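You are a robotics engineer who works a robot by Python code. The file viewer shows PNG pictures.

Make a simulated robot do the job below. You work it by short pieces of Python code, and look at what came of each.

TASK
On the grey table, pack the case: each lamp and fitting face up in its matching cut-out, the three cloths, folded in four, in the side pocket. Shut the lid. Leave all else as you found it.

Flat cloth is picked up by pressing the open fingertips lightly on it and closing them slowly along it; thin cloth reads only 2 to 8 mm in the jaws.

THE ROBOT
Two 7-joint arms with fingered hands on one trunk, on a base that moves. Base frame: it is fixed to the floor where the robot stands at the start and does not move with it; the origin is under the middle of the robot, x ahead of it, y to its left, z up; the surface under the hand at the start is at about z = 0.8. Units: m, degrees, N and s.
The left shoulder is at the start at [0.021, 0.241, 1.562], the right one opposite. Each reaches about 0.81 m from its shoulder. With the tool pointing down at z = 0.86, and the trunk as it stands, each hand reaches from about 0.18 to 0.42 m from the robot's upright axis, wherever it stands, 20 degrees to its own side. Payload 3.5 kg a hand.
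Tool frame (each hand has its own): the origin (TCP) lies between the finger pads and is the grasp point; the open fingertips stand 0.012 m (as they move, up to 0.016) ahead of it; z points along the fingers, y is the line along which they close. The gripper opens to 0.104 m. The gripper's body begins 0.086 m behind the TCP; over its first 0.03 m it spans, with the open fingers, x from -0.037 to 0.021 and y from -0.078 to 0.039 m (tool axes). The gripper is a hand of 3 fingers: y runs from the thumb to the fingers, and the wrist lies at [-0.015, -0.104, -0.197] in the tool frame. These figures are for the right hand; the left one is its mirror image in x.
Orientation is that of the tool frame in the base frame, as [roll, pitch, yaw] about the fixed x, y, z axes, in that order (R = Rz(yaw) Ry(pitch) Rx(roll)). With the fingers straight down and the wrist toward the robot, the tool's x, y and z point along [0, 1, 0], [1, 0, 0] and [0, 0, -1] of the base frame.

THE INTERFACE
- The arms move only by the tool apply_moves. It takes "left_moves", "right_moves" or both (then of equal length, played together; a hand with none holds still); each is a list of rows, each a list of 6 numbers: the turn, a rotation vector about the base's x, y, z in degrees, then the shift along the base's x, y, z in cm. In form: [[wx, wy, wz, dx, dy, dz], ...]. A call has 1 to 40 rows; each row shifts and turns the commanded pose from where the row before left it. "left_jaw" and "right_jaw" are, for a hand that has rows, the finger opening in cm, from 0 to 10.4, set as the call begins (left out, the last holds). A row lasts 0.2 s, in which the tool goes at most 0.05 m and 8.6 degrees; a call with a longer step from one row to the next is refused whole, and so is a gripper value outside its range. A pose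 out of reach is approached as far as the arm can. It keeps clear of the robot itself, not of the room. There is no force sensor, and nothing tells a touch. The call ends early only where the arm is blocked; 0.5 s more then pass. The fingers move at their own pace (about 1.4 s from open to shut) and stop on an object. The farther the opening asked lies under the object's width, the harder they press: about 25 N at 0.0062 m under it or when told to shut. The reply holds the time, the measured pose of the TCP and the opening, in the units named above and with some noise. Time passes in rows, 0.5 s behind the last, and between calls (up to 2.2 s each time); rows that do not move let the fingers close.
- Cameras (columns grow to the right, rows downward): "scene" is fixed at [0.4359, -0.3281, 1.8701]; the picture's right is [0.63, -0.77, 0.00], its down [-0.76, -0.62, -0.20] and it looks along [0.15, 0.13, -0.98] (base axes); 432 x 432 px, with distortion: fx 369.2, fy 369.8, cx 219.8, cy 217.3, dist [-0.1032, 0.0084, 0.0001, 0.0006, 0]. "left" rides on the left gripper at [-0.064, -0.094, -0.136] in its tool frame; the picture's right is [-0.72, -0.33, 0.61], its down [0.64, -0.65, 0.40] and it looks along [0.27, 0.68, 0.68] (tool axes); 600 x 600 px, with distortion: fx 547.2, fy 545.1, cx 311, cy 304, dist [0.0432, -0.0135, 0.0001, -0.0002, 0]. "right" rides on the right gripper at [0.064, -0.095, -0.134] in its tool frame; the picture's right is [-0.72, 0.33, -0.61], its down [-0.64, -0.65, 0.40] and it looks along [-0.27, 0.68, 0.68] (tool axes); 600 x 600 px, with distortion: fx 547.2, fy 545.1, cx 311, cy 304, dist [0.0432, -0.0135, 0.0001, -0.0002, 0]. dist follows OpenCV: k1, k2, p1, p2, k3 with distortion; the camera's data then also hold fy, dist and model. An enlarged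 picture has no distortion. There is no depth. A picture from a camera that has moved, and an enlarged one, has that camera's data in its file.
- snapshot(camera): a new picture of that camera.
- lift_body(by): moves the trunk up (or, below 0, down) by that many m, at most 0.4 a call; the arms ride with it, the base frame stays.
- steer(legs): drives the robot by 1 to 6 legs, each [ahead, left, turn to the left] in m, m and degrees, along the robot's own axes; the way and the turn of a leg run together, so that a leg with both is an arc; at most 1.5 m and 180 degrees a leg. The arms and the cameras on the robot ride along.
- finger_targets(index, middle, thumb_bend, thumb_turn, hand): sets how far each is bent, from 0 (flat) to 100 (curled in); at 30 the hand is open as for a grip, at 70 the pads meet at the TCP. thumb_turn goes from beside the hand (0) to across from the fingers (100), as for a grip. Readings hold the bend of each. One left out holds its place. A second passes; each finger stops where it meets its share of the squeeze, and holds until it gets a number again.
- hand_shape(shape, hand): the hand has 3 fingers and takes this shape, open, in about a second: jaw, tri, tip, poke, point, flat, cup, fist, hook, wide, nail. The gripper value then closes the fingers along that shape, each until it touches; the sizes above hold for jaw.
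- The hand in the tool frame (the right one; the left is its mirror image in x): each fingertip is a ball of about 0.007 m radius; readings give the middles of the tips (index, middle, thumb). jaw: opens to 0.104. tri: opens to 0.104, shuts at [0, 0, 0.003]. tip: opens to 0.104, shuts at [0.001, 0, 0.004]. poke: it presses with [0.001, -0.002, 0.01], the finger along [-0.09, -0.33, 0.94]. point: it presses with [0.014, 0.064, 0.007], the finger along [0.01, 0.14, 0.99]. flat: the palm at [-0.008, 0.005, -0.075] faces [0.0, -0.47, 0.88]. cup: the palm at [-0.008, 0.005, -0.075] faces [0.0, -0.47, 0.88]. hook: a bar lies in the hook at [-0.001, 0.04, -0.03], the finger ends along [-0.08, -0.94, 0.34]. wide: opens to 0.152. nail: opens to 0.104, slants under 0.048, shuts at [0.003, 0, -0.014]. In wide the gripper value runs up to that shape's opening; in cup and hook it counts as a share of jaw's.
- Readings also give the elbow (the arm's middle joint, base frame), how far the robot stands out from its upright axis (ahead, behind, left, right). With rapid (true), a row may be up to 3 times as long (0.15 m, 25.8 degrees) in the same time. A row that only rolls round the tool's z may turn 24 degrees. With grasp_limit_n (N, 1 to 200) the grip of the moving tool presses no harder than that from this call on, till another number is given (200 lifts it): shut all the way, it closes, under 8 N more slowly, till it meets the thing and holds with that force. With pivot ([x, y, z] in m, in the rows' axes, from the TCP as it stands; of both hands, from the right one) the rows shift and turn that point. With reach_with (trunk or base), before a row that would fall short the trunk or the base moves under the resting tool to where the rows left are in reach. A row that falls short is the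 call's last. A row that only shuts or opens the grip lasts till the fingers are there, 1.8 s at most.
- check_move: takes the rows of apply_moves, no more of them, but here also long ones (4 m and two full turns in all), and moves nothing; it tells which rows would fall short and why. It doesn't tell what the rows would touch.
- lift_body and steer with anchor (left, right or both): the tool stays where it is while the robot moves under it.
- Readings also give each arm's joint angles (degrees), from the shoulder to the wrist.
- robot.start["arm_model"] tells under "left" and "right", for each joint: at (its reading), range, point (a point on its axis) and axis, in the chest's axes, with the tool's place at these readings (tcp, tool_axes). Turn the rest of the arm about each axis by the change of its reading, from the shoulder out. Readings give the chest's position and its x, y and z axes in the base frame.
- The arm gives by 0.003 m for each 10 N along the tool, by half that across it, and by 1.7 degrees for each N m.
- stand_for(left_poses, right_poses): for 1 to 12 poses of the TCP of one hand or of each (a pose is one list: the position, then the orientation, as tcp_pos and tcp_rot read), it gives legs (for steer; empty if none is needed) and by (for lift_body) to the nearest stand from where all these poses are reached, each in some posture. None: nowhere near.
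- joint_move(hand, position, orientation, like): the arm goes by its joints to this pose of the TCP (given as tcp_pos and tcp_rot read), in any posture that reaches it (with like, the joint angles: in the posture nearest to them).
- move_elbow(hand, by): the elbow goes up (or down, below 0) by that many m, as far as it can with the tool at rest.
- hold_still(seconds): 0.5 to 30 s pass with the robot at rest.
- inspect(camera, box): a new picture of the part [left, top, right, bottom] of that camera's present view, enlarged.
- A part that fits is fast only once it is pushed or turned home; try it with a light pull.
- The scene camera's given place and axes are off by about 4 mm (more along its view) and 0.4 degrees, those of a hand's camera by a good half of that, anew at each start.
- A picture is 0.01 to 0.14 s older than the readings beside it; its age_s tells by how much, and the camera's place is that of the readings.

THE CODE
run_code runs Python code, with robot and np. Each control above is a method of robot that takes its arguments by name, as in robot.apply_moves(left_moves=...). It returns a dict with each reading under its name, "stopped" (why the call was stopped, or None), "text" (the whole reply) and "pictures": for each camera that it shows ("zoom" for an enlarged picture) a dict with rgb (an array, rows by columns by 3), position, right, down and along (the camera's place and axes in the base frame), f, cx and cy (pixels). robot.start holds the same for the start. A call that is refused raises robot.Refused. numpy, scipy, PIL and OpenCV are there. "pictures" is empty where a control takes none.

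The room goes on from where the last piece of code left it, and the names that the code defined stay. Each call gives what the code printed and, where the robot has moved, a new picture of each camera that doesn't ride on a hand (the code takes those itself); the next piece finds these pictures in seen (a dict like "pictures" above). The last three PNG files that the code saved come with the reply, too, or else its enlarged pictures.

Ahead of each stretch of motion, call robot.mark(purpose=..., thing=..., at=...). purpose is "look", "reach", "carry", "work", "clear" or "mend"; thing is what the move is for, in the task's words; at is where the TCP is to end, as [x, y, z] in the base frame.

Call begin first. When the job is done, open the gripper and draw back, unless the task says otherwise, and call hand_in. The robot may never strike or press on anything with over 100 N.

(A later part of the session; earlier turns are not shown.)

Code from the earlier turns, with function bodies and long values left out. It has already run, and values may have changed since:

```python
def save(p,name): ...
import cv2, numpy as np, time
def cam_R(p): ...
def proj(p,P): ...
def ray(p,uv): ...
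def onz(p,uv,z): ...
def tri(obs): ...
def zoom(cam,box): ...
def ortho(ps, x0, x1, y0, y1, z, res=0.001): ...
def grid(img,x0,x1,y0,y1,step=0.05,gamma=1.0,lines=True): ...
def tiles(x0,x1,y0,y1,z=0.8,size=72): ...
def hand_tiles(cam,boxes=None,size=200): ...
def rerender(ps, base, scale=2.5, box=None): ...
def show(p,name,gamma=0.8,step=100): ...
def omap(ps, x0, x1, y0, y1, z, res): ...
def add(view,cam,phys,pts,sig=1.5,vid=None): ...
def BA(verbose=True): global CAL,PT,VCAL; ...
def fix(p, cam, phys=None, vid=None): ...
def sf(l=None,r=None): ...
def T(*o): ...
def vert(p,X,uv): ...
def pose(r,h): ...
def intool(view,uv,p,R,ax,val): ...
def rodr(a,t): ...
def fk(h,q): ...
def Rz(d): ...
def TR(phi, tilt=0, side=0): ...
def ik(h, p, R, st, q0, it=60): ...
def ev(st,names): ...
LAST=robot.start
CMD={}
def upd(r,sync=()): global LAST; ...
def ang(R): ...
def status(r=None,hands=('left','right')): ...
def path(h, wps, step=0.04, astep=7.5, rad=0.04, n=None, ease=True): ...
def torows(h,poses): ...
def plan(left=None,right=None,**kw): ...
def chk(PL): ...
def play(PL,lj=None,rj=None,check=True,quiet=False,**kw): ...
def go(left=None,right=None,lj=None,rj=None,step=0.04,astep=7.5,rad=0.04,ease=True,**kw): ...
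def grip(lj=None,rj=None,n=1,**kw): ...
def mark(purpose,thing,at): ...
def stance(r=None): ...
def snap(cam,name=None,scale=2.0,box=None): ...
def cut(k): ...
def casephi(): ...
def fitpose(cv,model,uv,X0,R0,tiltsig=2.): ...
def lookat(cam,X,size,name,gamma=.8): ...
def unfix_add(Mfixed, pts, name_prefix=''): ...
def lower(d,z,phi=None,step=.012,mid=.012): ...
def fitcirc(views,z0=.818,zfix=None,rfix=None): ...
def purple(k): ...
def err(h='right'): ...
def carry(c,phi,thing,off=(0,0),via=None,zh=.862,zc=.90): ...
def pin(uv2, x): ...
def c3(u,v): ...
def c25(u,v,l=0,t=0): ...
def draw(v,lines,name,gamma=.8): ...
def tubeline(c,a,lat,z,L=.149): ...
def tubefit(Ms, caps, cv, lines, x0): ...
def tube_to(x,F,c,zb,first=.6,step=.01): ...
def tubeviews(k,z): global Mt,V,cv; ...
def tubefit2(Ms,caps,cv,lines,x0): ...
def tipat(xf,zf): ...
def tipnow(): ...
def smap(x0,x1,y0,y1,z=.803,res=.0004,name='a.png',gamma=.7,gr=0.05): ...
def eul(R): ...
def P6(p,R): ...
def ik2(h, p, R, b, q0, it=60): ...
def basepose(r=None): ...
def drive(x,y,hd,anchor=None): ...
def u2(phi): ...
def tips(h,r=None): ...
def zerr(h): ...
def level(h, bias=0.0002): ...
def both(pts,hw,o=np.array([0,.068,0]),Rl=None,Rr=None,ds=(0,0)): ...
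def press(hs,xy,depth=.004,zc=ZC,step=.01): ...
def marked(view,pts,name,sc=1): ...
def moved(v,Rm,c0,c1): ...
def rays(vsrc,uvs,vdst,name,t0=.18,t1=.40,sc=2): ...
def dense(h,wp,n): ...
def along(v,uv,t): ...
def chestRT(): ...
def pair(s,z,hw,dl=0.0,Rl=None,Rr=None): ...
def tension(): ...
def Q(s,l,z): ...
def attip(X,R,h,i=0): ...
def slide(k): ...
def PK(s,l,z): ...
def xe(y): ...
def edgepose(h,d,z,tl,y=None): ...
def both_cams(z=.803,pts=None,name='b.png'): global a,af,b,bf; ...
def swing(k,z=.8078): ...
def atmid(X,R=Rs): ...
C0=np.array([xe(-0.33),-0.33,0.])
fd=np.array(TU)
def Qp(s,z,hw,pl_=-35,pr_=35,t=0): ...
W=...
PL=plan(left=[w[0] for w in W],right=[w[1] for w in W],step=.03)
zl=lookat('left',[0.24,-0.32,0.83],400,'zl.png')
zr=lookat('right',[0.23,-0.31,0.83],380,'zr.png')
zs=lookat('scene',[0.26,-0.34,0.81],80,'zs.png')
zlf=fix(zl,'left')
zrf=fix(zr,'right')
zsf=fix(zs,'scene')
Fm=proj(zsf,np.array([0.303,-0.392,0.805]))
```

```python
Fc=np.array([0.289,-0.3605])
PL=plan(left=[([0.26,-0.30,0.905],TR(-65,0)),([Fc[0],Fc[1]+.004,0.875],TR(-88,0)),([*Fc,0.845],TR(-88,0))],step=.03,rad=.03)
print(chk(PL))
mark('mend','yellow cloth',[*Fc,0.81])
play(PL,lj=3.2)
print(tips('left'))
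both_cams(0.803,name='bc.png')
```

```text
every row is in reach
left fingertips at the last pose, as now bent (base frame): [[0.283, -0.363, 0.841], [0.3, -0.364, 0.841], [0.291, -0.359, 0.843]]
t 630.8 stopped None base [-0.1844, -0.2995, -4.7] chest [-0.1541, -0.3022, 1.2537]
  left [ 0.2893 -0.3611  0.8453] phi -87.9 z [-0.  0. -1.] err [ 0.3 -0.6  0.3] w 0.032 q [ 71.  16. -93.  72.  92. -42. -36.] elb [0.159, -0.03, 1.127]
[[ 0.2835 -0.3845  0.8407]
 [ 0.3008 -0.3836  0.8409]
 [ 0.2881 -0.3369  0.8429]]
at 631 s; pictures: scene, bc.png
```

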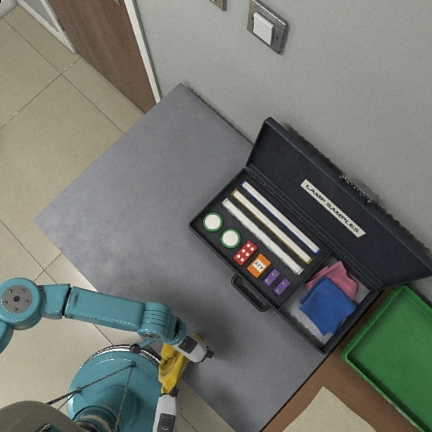

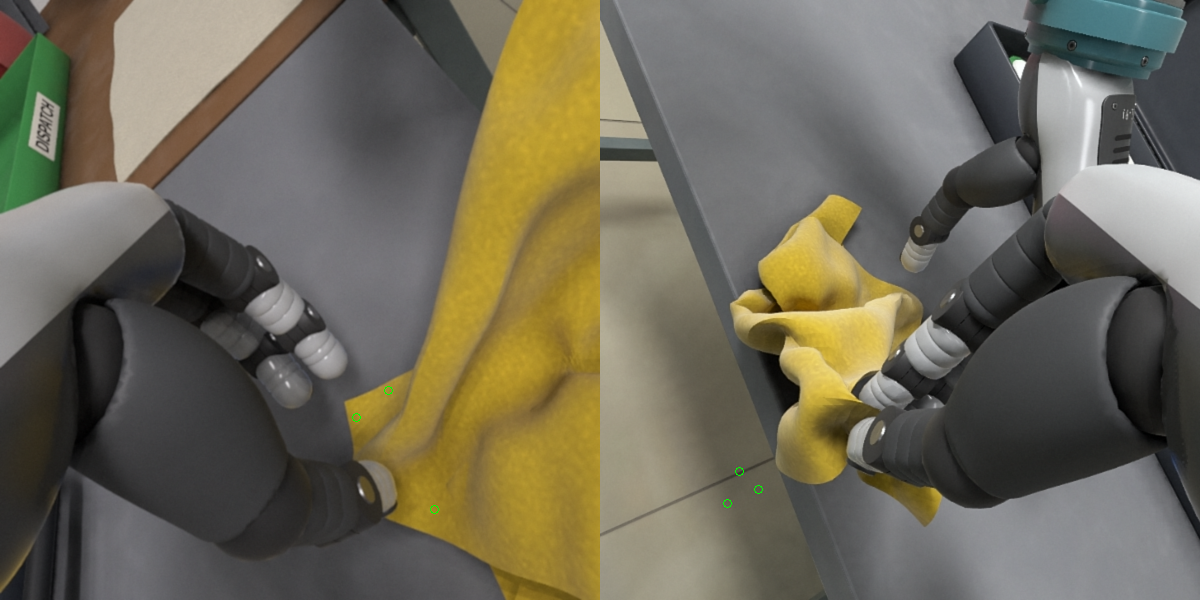

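```python
press(['left'],{'left':[0.287,-0.3592]},depth=.003)
grip(lj=0,n=6,grasp_limit_n=200,quiet=True); print(LAST['left_bend'],LAST['left_grip_width'],tips('left'))
both_cams(None,name='bc0.png')
pl,Rl=CMD['left']
go(left=[(pl+[-0.012,0.012,0.055],Rz(6)@Rl)],step=.012)
both_cams(None,name='bc.png')
```

```text
left level by -2.4
t 632.3 stopped None base [-0.1844, -0.2995, -4.7] chest [-0.1547, -0.3021, 1.2538]
  left [ 0.2879 -0.3593  0.8131] phi -87.7 z [ 0.003 -0.033 -0.999] err [ 1.1 -0.5  4.1] w 0.0326 q [ 66.  15. -91.  67.  93. -39. -43.] elb [0.148, -0.034, 1.105]
left [[ 0.2821 -0.3829  0.8093]
 [ 0.2995 -0.3819  0.8095]
 [ 0.2866 -0.3352  0.8099]]
[69.0, 71.0, 70.0, 100.0] 0.0 [[ 0.2833 -0.3638  0.8104]
 [ 0.3    -0.362   0.8091]
 [ 0.288  -0.3496  0.8088]]
t 636.8 stopped None base [-0.1844, -0.2995, -4.7] chest [-0.1538, -0.3023, 1.2531]
  left [ 0.2744 -0.3473  0.8638] phi -82.2 z [ 0.007 -0.041 -0.999] err [-0.4 -0.5 -0.2] w 0.0 q [ 73.  23. -95.  85.  83. -37. -20.] elb [0.1561, 0.007, 1.138]
at 637 s; pictures: scene, bc0.png, bc.png
```

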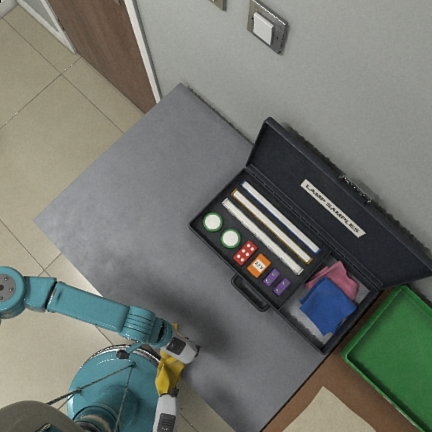

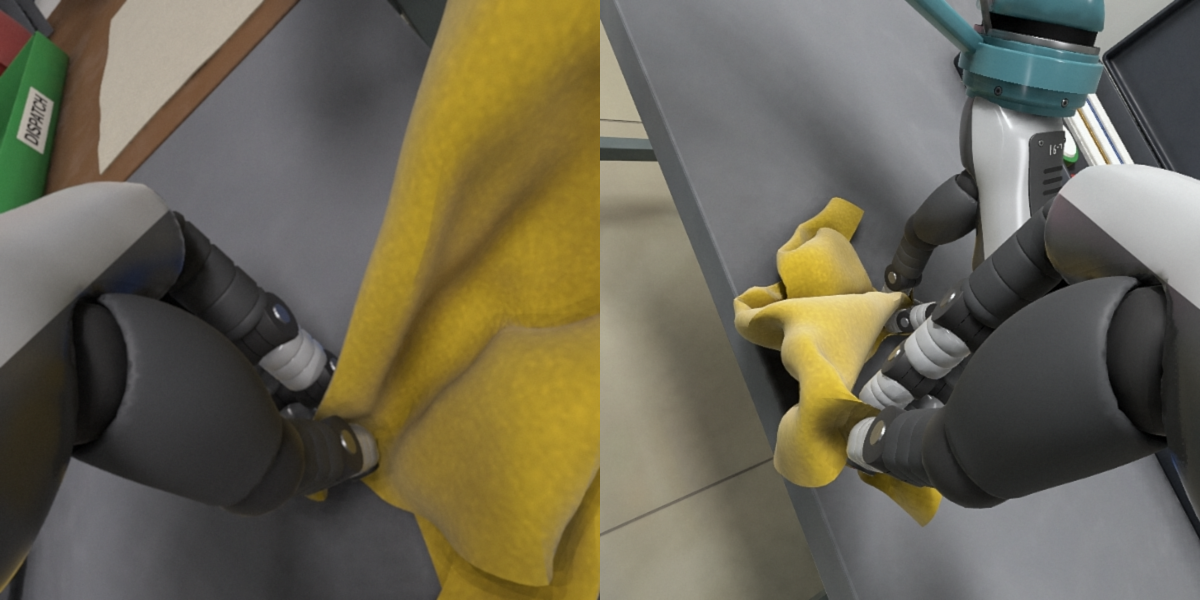

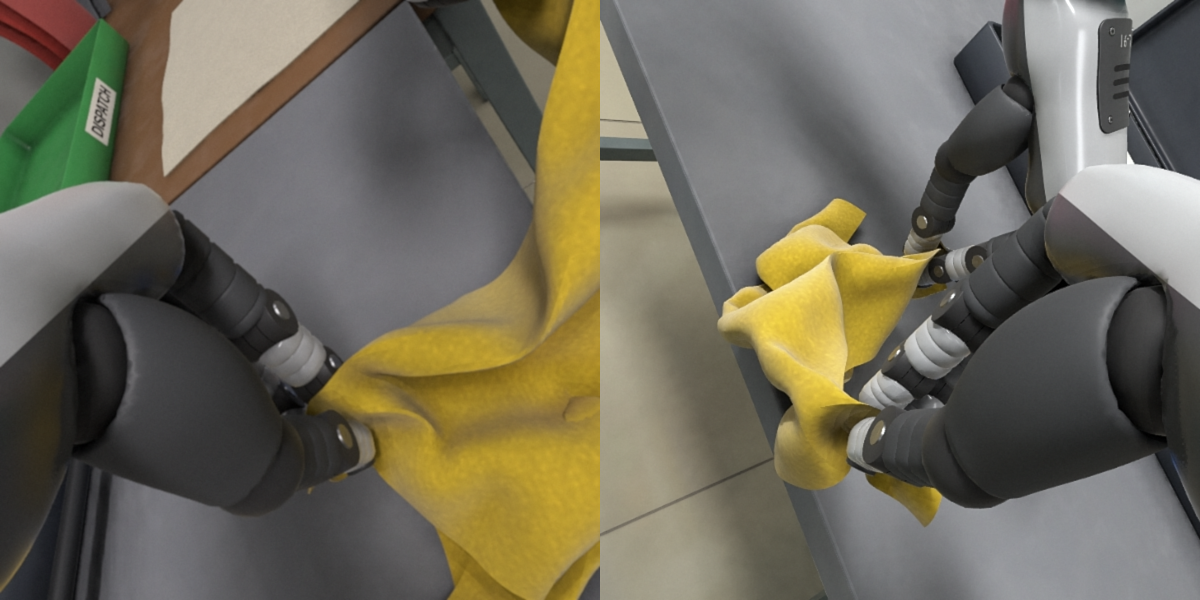

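```python
tl=Qp(-0.035,0.915,.079,-28,30)[0]
PL=plan(left=[([0.235,-0.285,0.905],TR(-55,0)),tl],step=.03,rad=.05)
print(np.round([np.linalg.norm(a_[0]-CMD['right'][0]) for a_ in PL['left']],3))
mark('work','yellow cloth',tl[0]+[0,0,.145])
play(PL); print('tension',tension())
both_cams(None,name='bc0.png')
r=upd(robot.lift_body(by=0.145),('left','right')); status()
both_cams(None,name='bc.png')
```

```text
[0.137 0.135 0.134 0.136 0.139 0.142 0.145 0.15  0.154]
t 639.3 stopped None base [-0.1844, -0.2995, -4.7] chest [-0.1539, -0.3022, 1.2532]
  left [ 0.1682 -0.249   0.9147] phi -27.9 z [-0.004  0.    -1.   ] err [-0.7 -0.5 -0.3] w 0.0 q [ 61.  40. -89. 136.  21. -82.  73.] elb [0.103, 0.092, 1.111]
tension 0.000340906323996311
t 641.7 stopped None base [-0.1844, -0.2996, -4.7] chest [-0.1778, -0.3004, 1.3976]
  left [ 0.1687 -0.2485  1.059 ] phi -28.0 z [ 0.006  0.001 -1.   ] err [0. 0. 0.] w 0.0 q [ 32.  34. -61. 132.  18. -86.  49.] elb [0.019, 0.075, 1.179]
  right [ 0.1581 -0.4028  1.06  ] phi 30.0 z [ 0.001  0.002 -1.   ] err [0. 0. 0.] w 0.0 q [ 32.  36. -58. 130.  26. -79.  37.] elb [-0.045, -0.711, 1.183]
at 642 s; pictures: scene, bc0.png, bc.png
```

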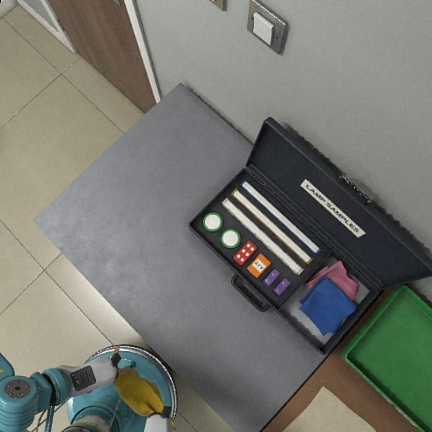

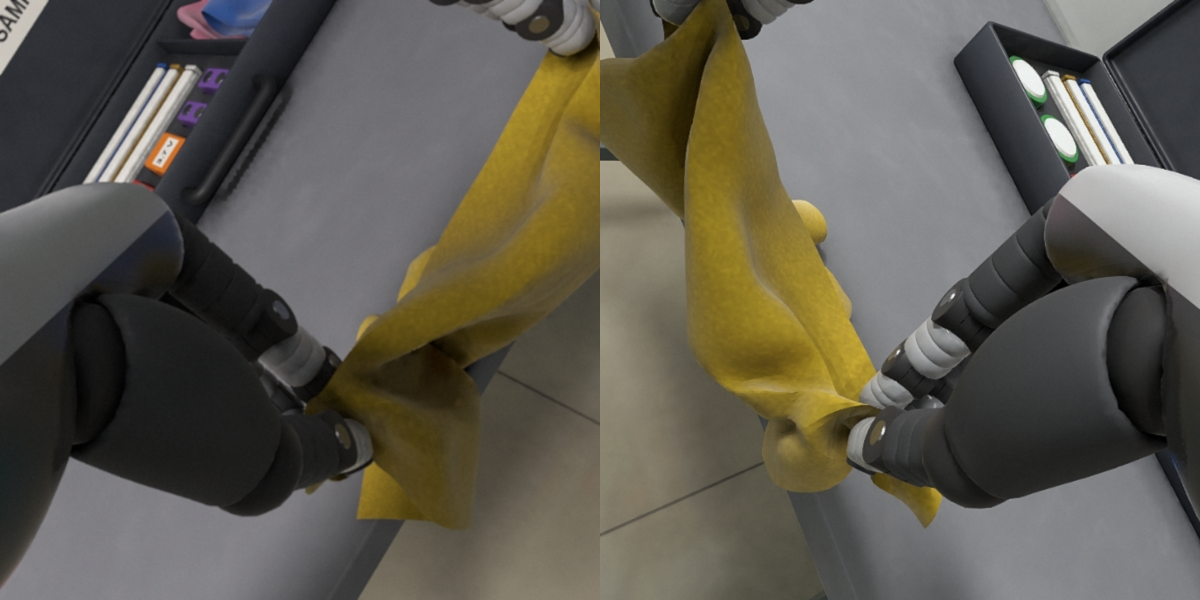

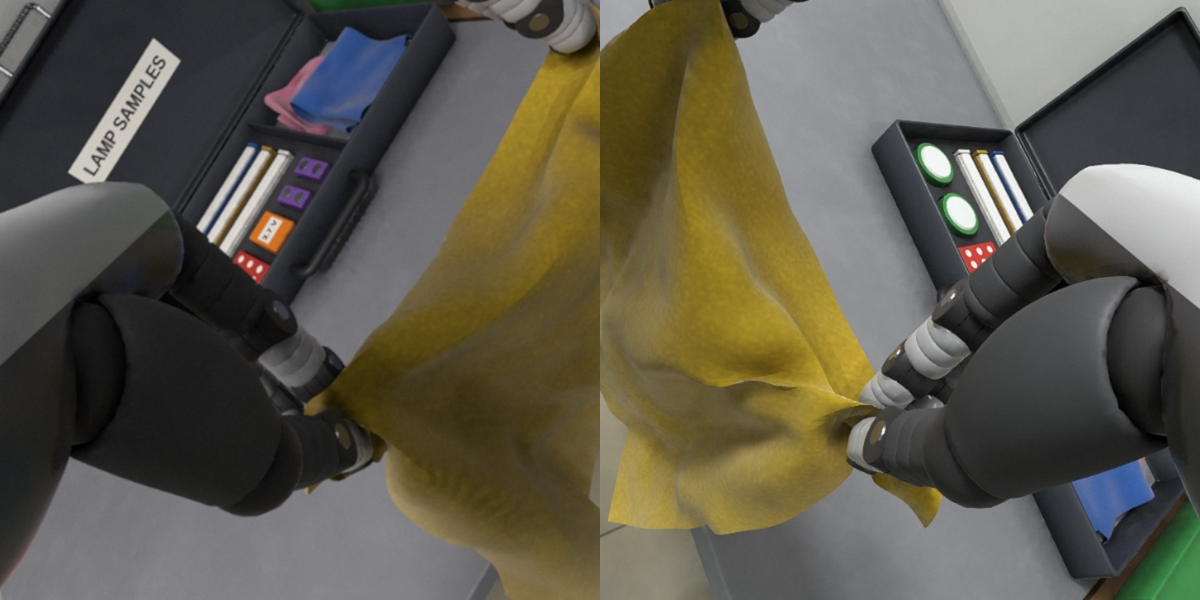

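```python
zs=lookat('scene',[0.15,-0.33,0.95],110,'zs.png')
both_cams(None,name='bc.png')
```

```text
at 644 s; pictures: zs.png, bc.png
```

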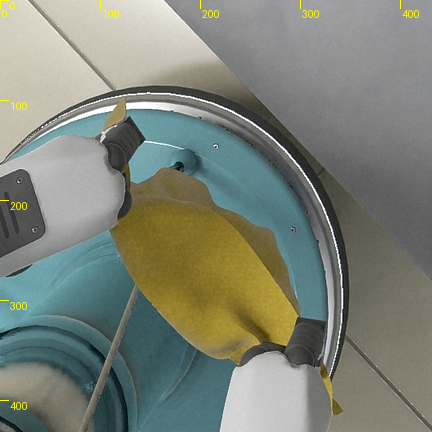

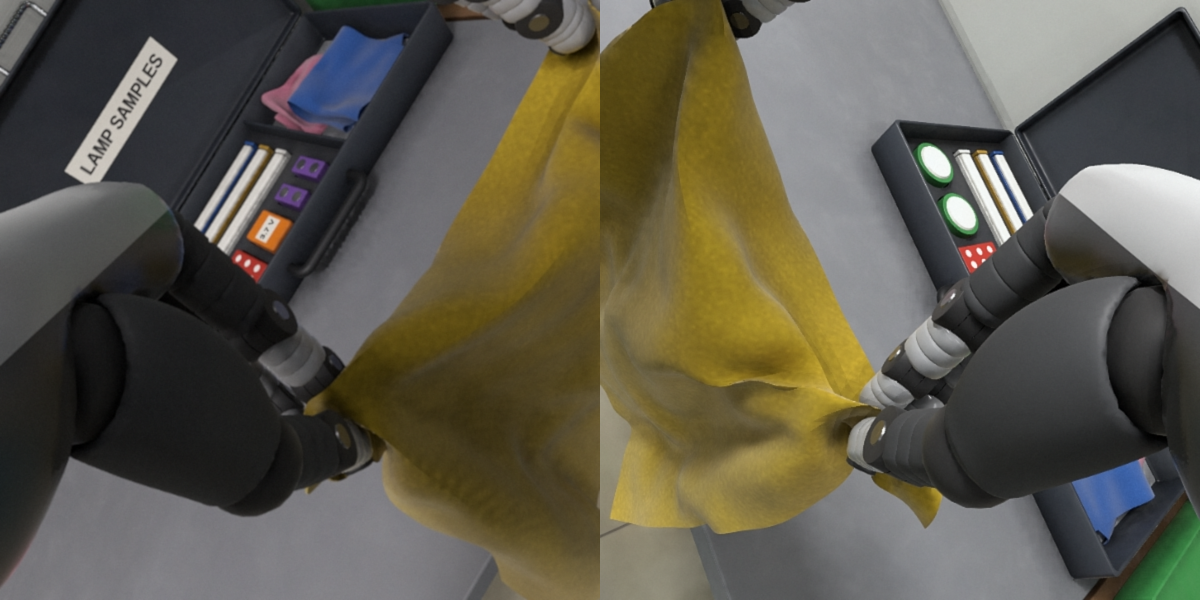

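```python
mark('work','yellow cloth',C0+fd*0.16+[0,0,0.83])
r=upd(robot.lift_body(by=-0.145),('left','right')); status()
W=[Qp(-0.005,0.86,.080,-26,34),Qp(0.06,0.84,.081,-24,40),Qp(0.155,0.832,.081,-22,45)]
PL=plan(left=[w[0] for w in W],right=[w[1] for w in W],step=.022,rad=.04)
print(chk(PL))
both_cams(None,name='bc0.png')
```

```text
t 646.2 stopped None base [-0.1865, -0.3022, -4.4] chest [-0.154, -0.3022, 1.253]
  left [ 0.1684 -0.249   0.9154] phi -28.1 z [-0.  0. -1.] err [0. 0. 0.] w 0.0 q [ 20.  26. -47. 136.  10. -92.  35.] elb [-0.016, 0.042, 0.985]
  right [ 0.1573 -0.4028  0.9161] phi 30.0 z [-0.005 -0.003 -1.   ] err [0. 0. 0.] w 0.0 q [ 24.  31. -48. 135.  21. -86.  29.] elb [-0.057, -0.687, 1.002]
every row is in reach
left fingertips at the last pose, as now bent (base frame): [[0.358, -0.267, 0.827], [0.363, -0.249, 0.827], [0.35, -0.257, 0.828]]
right fingertips at the last pose, as now bent (base frame): [[0.347, -0.418, 0.827], [0.354, -0.428, 0.827], [0.34, -0.43, 0.827]]
at 647 s; pictures: scene, bc0.png
```

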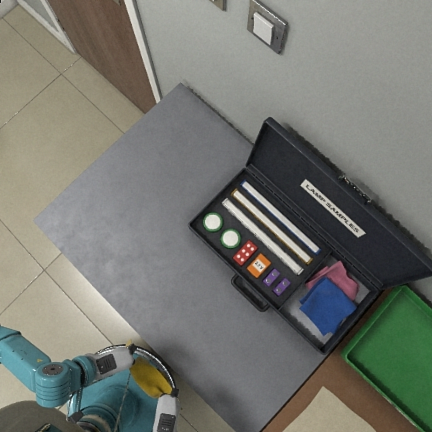

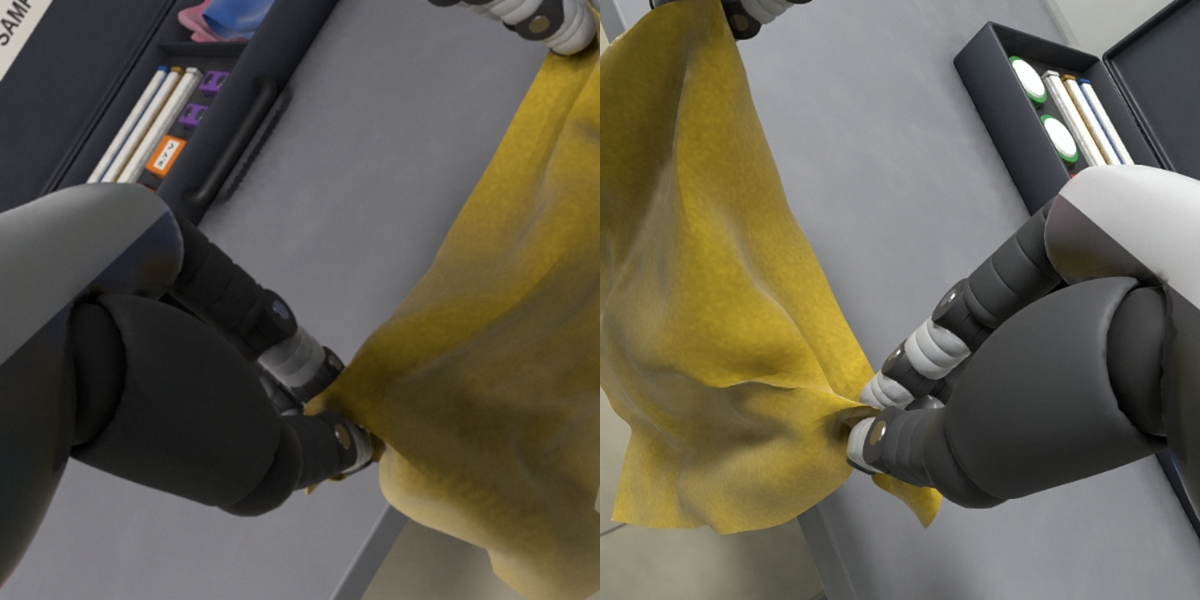

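```python
W=[Qp(0.0,0.868,.080,-26,34),Qp(0.06,0.852,.081,-24,40),Qp(0.16,0.850,.081,-22,45)]
PL=plan(left=[w[0] for w in W],right=[w[1] for w in W],step=.022,rad=.04)
play(PL); print('tension',tension())
both_cams(None,name='bc.png')
M=smap(0.12,0.47,-0.52,-0.17,0.805,0.0004,'sm.png')
```

```text
t 649.5 stopped None base [-0.1864, -0.3023, -4.4] chest [-0.1536, -0.3022, 1.2528]
  left [ 0.3631 -0.2617  0.8489] phi -22.0 z [-0.001  0.002 -1.   ] err [-0.3  0.1 -1.1] w 0.0 q [ 38.  14. -42.  87.  17. -68.  24.] elb [0.066, -0.022, 1.012]
  right [ 0.3511 -0.4225  0.8497] phi 44.8 z [-0.001  0.004 -1.   ] err [ 0.4  0.8 -0.3] w 0.0 q [ 47.  21. -49.  78.  50. -58. -13.] elb [0.045, -0.647, 1.046]
tension 0.0007541835869788967
at 650 s; pictures: scene, bc.png, sm.png
```

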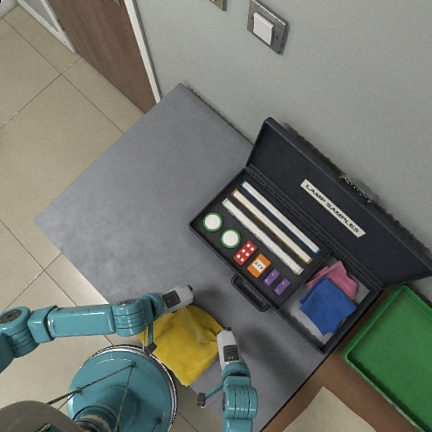

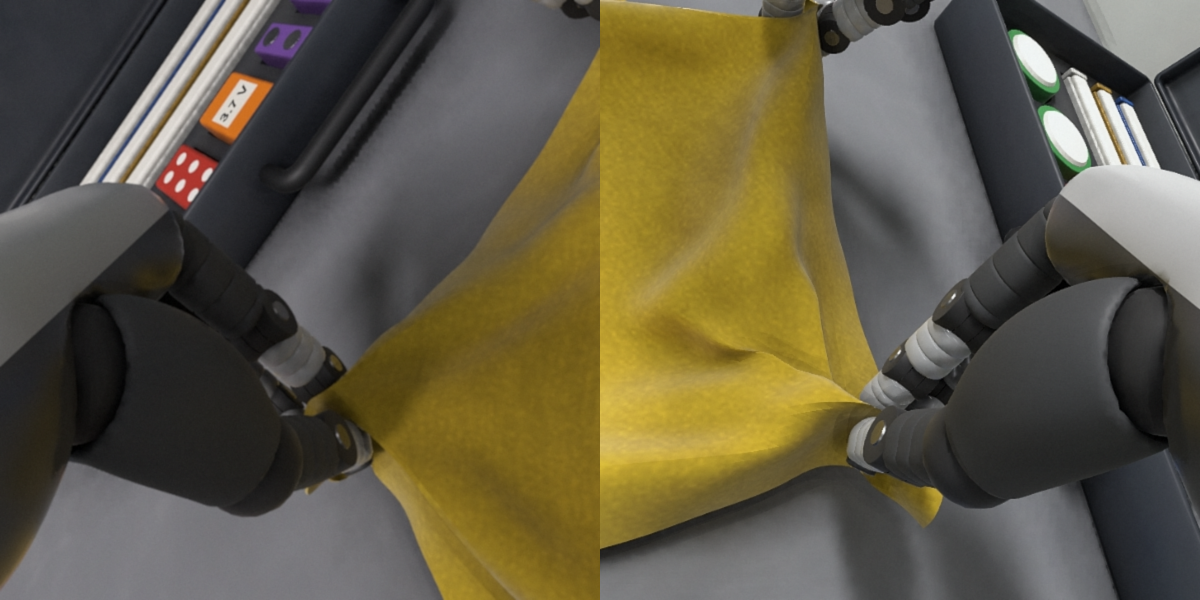

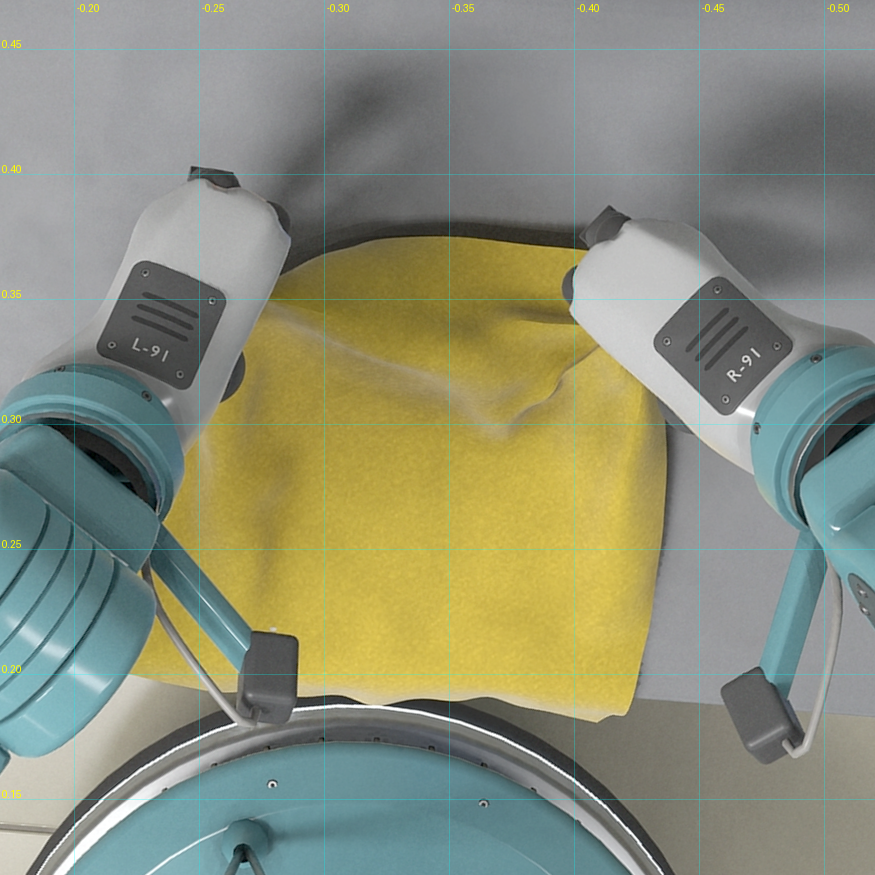

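```python
def Q2(sl,sr,z,hw,pl_,pr_): return (Qp(sl,z,hw,pl_,pr_)[0],Qp(sr,z,hw,pl_,pr_)[1])
W=[Q2(0.198,0.208,0.848,.082,-22,48),Q2(0.202,0.212,0.820,.082,-22,50)]
PL=plan(left=[w[0] for w in W],right=[w[1] for w in W],step=.015,rad=.01)
mark('work','yellow cloth',W[-1][1][0])
play(PL); print('tension',tension())
both_cams(None,name='bc.png')
M=smap(0.12,0.50,-0.52,-0.14,0.805,0.00045,'sm.png')
```

```text
t 652.4 stopped None base [-0.1864, -0.3023, -4.4] chest [-0.1538, -0.3023, 1.2529]
  left [ 0.4053 -0.264   0.819 ] phi -22.0 z [ 0.001  0.002 -1.   ] err [-0.1  0.1 -1. ] w 0.0 q [ 43.  10. -42.  69.  19. -58.  20.] elb [0.086, -0.049, 1.025]
  right [ 0.4031 -0.428   0.8197] phi 49.8 z [ 0.003  0.006 -1.   ] err [ 0.6  0.4 -0.3] w 0.0 q [ 54.  11. -48.  49.  62. -52. -38.] elb [0.083, -0.598, 1.069]
tension 0.0002913041748393869
at 652 s; pictures: scene, bc.png, sm.png
```

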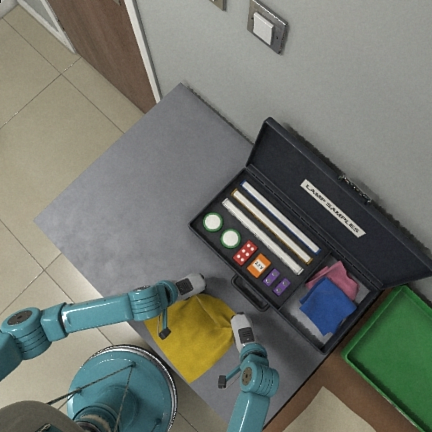

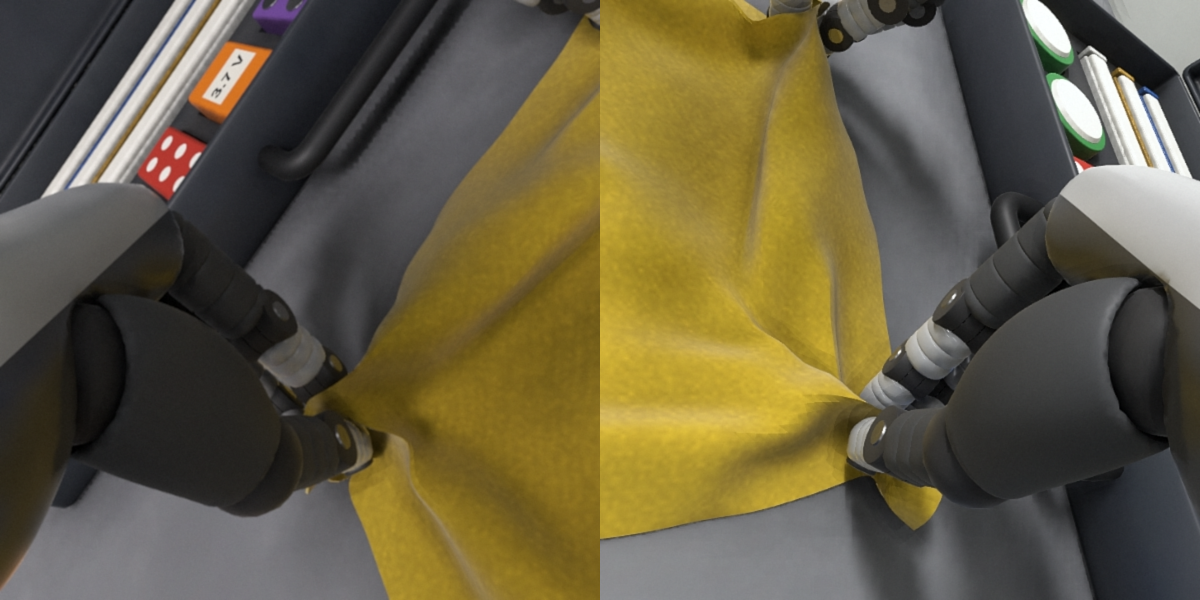

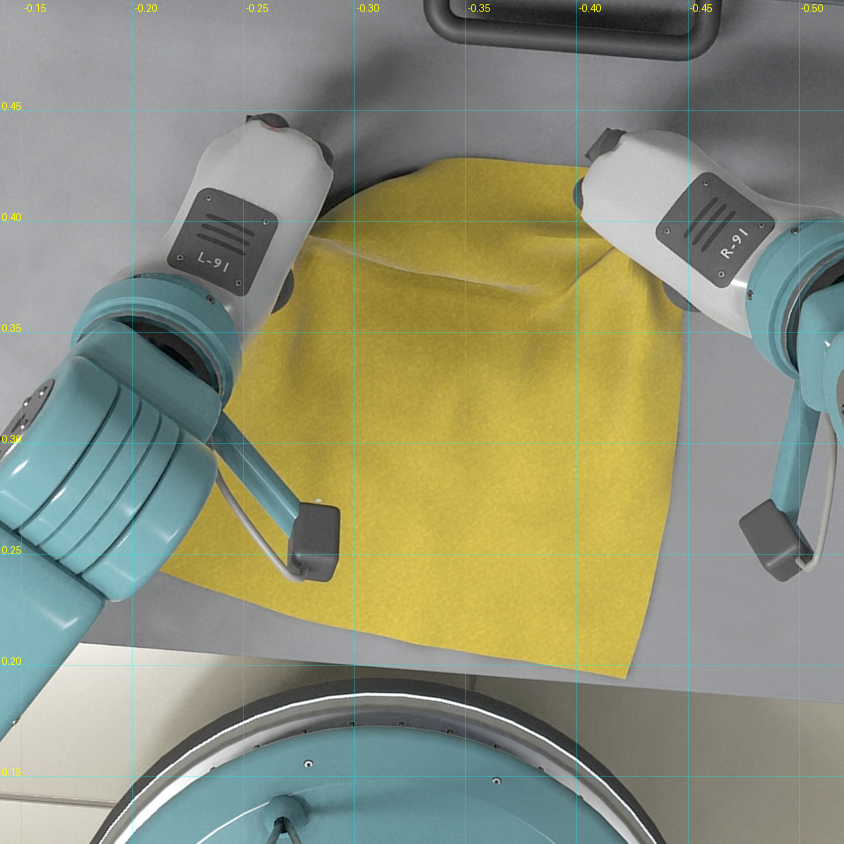

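```python
pl,Rl=CMD['left']; pr,Rr=CMD['right']
l1=pl+[0.012,0.002,0.004]; r1=pr+[0.002,-0.008,0.004]
mark('clear','yellow cloth',r1+[0,0,.05])
play({'left':dense('left',[(l1,Rl)],4),'right':dense('right',[(r1,Rr)],4)},lj=3.2,rj=3.2,quiet=True)
go(left=[(l1+[0,0.005,0.05],Rl)],right=[(r1+[0,-0.005,0.05],Rr)],step=.02)
both_cams(None,name='bc.png')
```

```text
t 654.9 stopped None base [-0.1864, -0.3022, -4.4] chest [-0.1538, -0.3022, 1.2528]
  left [ 0.4179 -0.2567  0.8732] phi -22.0 z [ 0.001  0.002 -1.   ] err [ 0.5  0.4 -0.8] w 0.031 q [ 47.  12. -42.  74.  23. -65.  20.] elb [0.103, -0.037, 1.043]
  right [ 0.4051 -0.4411  0.8731] phi 49.8 z [ 0.002  0.005 -1.   ] err [ 0.6  0.3 -0.9] w 0.0304 q [ 56.  16. -47.  59.  62. -59. -31.] elb [0.084, -0.623, 1.08]
at 655 s; pictures: scene, bc.png
```

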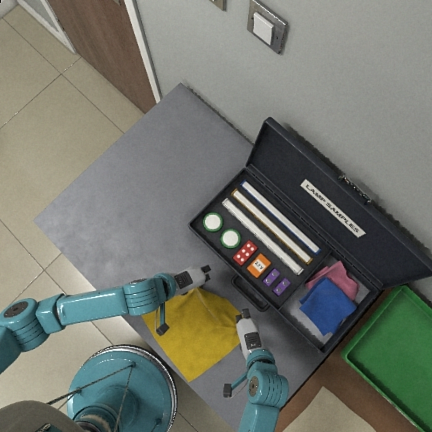

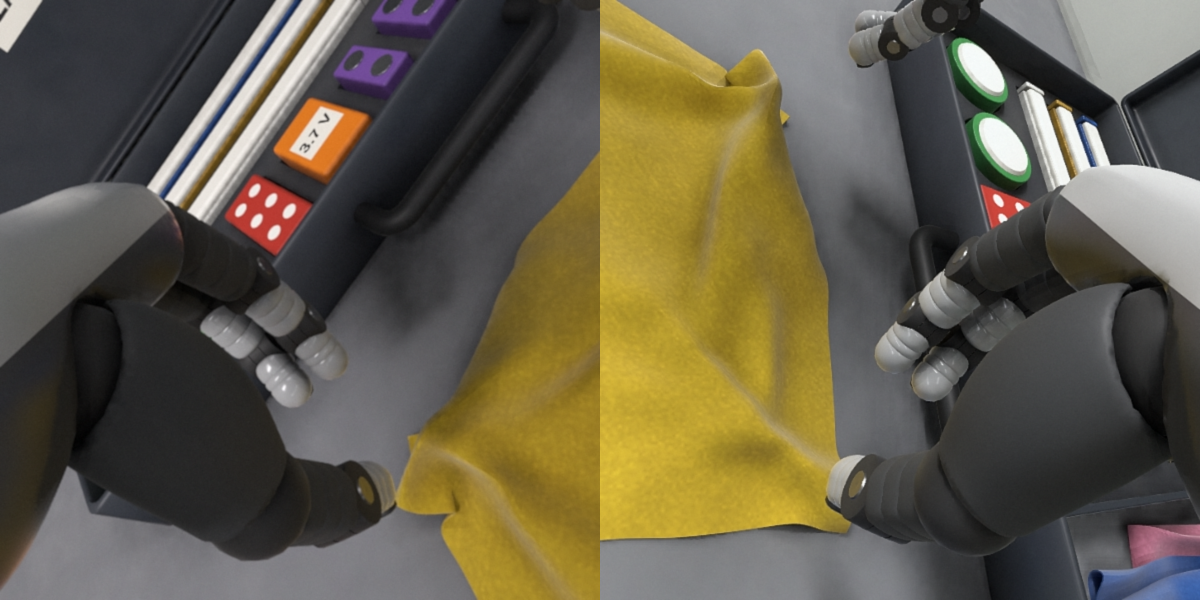

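```python
zl=lookat('left',[0.40,-0.265,0.81],220,'zl.png')
zr=lookat('right',[0.40,-0.265,0.81],160,'zr.png')
M=smap(0.15,0.50,-0.52,-0.14,0.805,0.00045,'sm.png')
```

```text
at 655 s; pictures: zl.png, zr.png, sm.png
```

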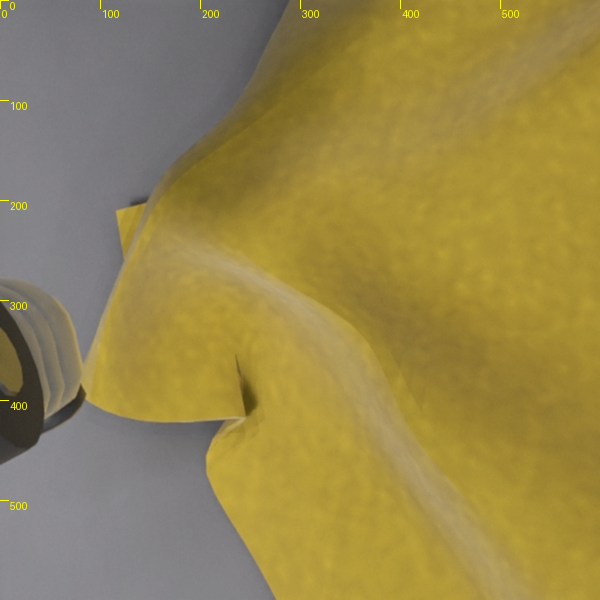

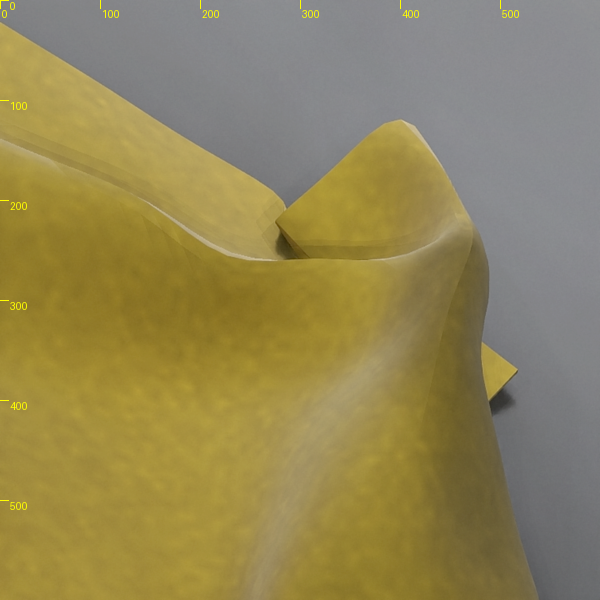

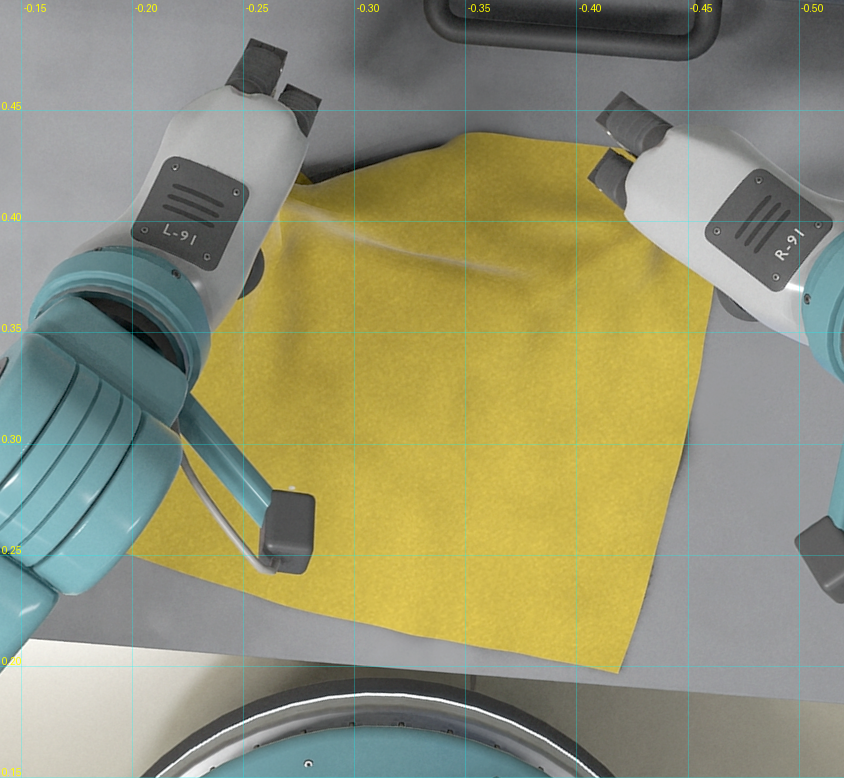

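```python
PH={'left':-17.,'right':6.}; FT={'left':np.array([0.0023,0.0088,0.004]),'right':np.array([-0.0026,0.0094,0.0042])}
def fpose(h,X,tl,ph=None):
    R=TR(PH[h] if ph is None else ph,tl); return np.array(X)-R@FT[h],R
PG=np.array([0.2654,-0.2231]); PHh=np.array([0.2214,-0.4033])
hl=fpose('left',[*PG,0.855],24); hr=fpose('right',[*PHh,0.855],36)
PL=plan(left=[([0.34,-0.235,0.885],TR(-20,12)),hl],right=[([0.31,-0.42,0.885],TR(28,18)),hr],step=.035,rad=.05)
print(chk(PL))
mark('reach','yellow cloth',hr[0]-[0,0,.047])
play(PL)
both_cams(0.803,name='bc.png')
M=smap(0.15,0.50,-0.52,-0.14,0.805,0.00045,'sm.png')
```

```text
every row is in reach
left fingertips at the last pose, as now bent (base frame): [[0.276, -0.234, 0.86], [0.28, -0.218, 0.86], [0.236, -0.216, 0.842]]
right fingertips at the last pose, as now bent (base frame): [[0.232, -0.393, 0.863], [0.233, -0.41, 0.863], [0.194, -0.403, 0.836]]
t 657.4 stopped None base [-0.1864, -0.3023, -4.4] chest [-0.1536, -0.3024, 1.2529]
  left [ 0.2553 -0.2221  0.8551] phi -16.9 z [ 0.389 -0.12  -0.914] err [-0.2  0.4  0. ] w 0.031 q [  3.  26. -38. 119. -19. -50.  44.] elb [-0.095, 0.051, 0.972]
  right [ 0.2113 -0.4018  0.8523] phi 5.9 z [ 0.589  0.058 -0.806] err [ 0.2 -0.  -0.6] w 0.0304 q [-16.   6. -29. 115. -47. -27.  44.] elb [-0.241, -0.555, 0.961]
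at 657 s; pictures: scene, bc.png, sm.png
```

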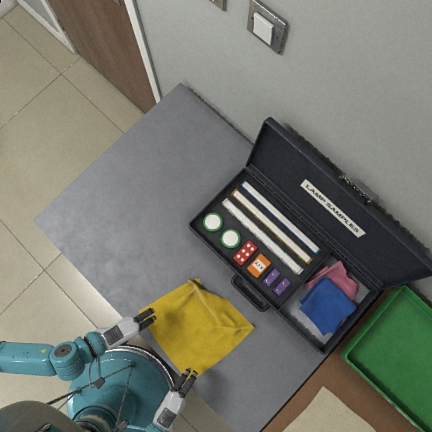

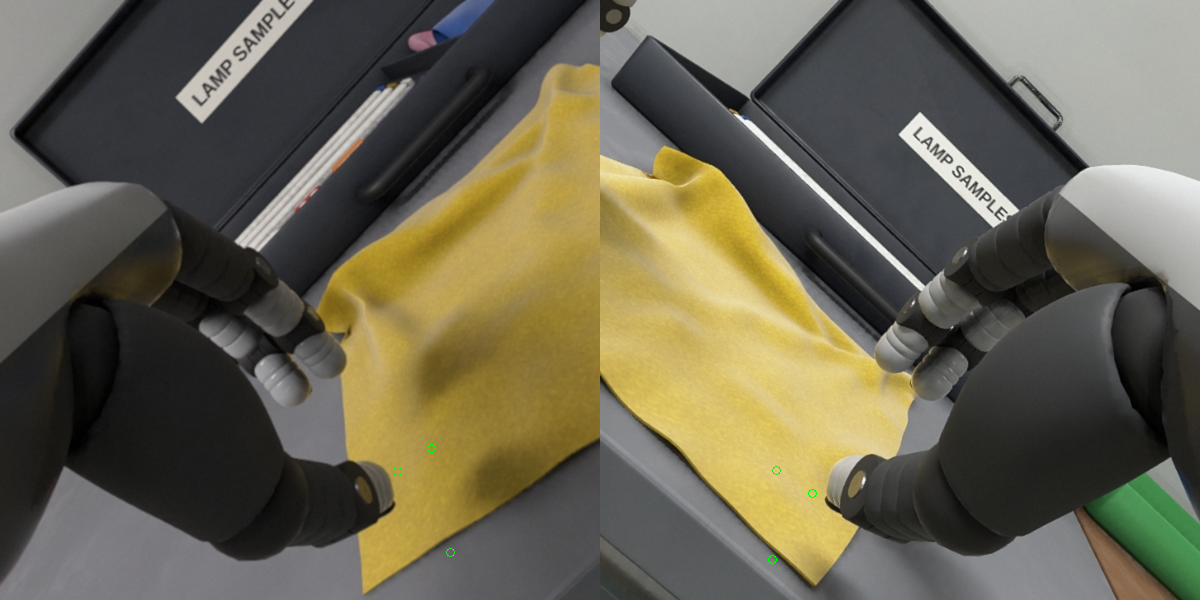

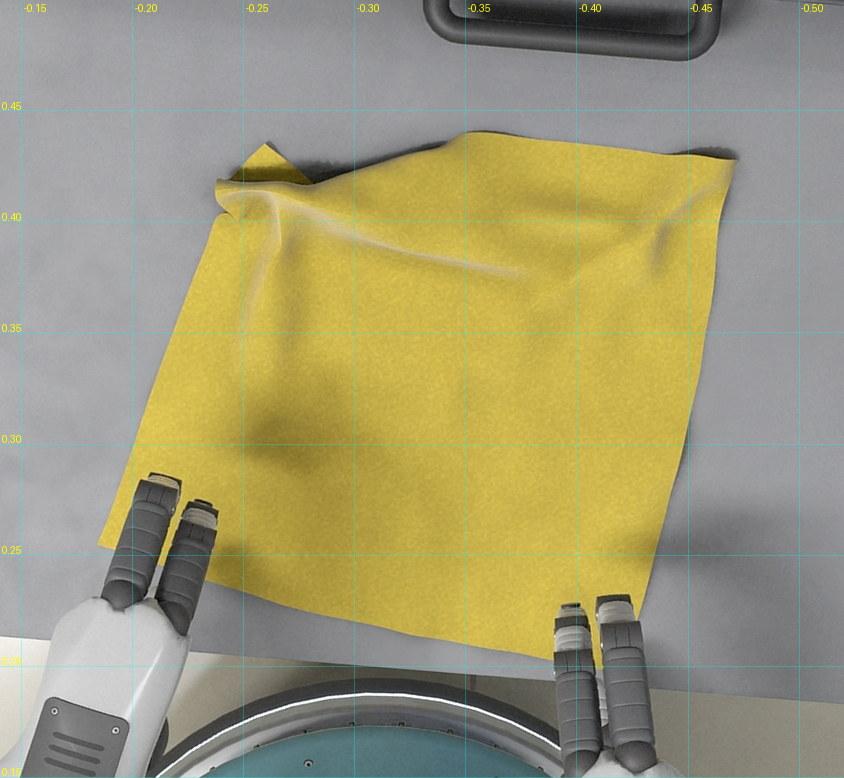

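```python
VH4=fix(lookat('right',[0.79,-0.41,1.10],120,'h.png'),'right')
r=upd(robot.finger_targets(hand='left',index=69,middle=69,thumb_bend=12),())
r=upd(robot.finger_targets(hand='right',index=69,middle=69,thumb_bend=30),())
for h in ('left','right'):
    FT[h]=np.array(LAST[h+'_fingertips'])[:2].mean(0); print(h,LAST[h+'_fingertips'],LAST[h+'_bend'],tips(h))
PG=np.array([0.2687,-0.2106]); PHh=np.array([0.2216,-0.4024])
for h,X,tl in (('left',PG,30),('right',PHh,42)):
    p,R=fpose(h,[*X,0.8073],tl); tp=np.array(LAST[h+'_fingertips'])@R.T+p; print(h,tp,'thumb d',tp[2,0]-xe(tp[2,1]))
```

```text
left [[-0.0062, 0.0094, 0.0034], [0.0108, 0.0088, 0.0043], [0.0064, -0.0709, -0.0043]] [68.0, 68.0, 17.0, 100.0] [[ 0.2629 -0.2309  0.8557]
 [ 0.2677 -0.2146  0.8546]
 [ 0.1934 -0.1967  0.8301]]
right [[0.0057, 0.0094, 0.0061], [-0.0112, 0.009, 0.004], [-0.0059, -0.0569, 0.0026]] [68.0, 69.0, 33.0, 100.0] [[ 0.2218 -0.3948  0.8529]
 [ 0.222  -0.4117  0.8544]
 [ 0.1678 -0.4122  0.8166]]
left [[ 0.2662 -0.2187  0.8078]
 [ 0.2712 -0.2025  0.8068]
 [ 0.1997 -0.1852  0.7744]] thumb d -0.009104887751897578
right [[ 0.2216 -0.3939  0.8067]
 [ 0.2216 -0.4109  0.8079]
 [ 0.1714 -0.4108  0.7649]] thumb d -0.019808481272446943
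at 660 s; pictures: scene, h.png
```

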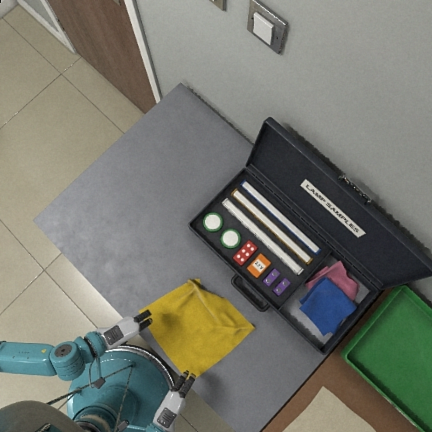

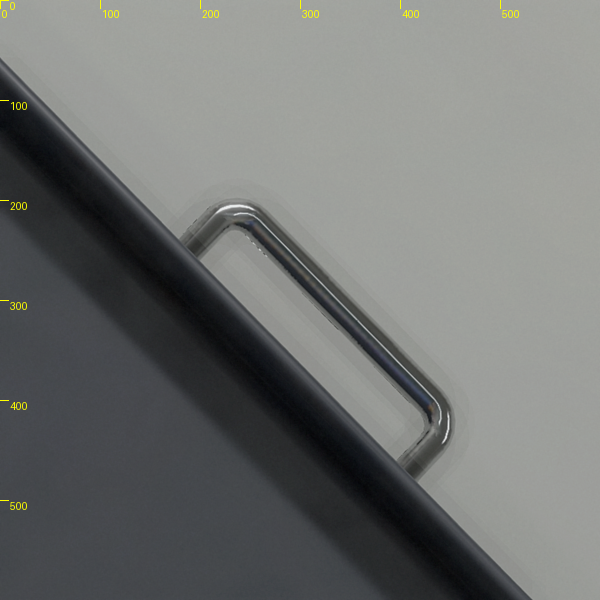

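```python
print(tips('left'))
a0l=fpose('left',[*PG,0.8073],20); a0r=fpose('right',[*PHh,0.8073],42)
tp=np.array(LAST['left_fingertips'])@a0l[1].T+a0l[0]; print(tp,tp[2,0]-xe(tp[2,1]))
mark('reach','yellow cloth',a0r[0])
go(left=[(a0l[0]+[0,0,.03],a0l[1]),a0l],right=[(a0r[0]+[0,0,.03],a0r[1]),a0r],step=.015,rad=.005)
print(tips('left'),tips('right'))
both_cams(0.803,name='bc.png')
```

```text
[[ 0.2629 -0.2309  0.8557]
 [ 0.2677 -0.2146  0.8546]
 [ 0.1934 -0.1967  0.8301]]
[[ 0.2663 -0.2188  0.8078]
 [ 0.2711 -0.2024  0.8068]
 [ 0.1953 -0.1839  0.7876]] -0.01361451209421266
t 661.4 stopped None base [-0.1864, -0.3022, -4.4] chest [-0.1542, -0.3023, 1.2531]
  left [ 0.2593 -0.2103  0.8094] phi -17.0 z [ 0.332 -0.101 -0.938] err [ 0.7 -0.4  1.6] w 0.0672 q [  4.  26. -38. 111. -17. -46.  45.] elb [-0.092, 0.052, 0.972]
  right [ 0.2109 -0.4005  0.8049] phi 6.0 z [ 0.666  0.075 -0.742] err [-0.3  0.2  0. ] w 0.0531 q [-11.  12. -36. 100. -86. -27.  91.] elb [-0.22, -0.586, 0.959]
[[ 0.267  -0.2192  0.8095]
 [ 0.2718 -0.2028  0.8084]
 [ 0.1948 -0.183   0.7887]] [[ 0.22   -0.3938  0.807 ]
 [ 0.2214 -0.4106  0.8079]
 [ 0.1681 -0.4107  0.7646]]
at 661 s; pictures: scene, bc.png
```

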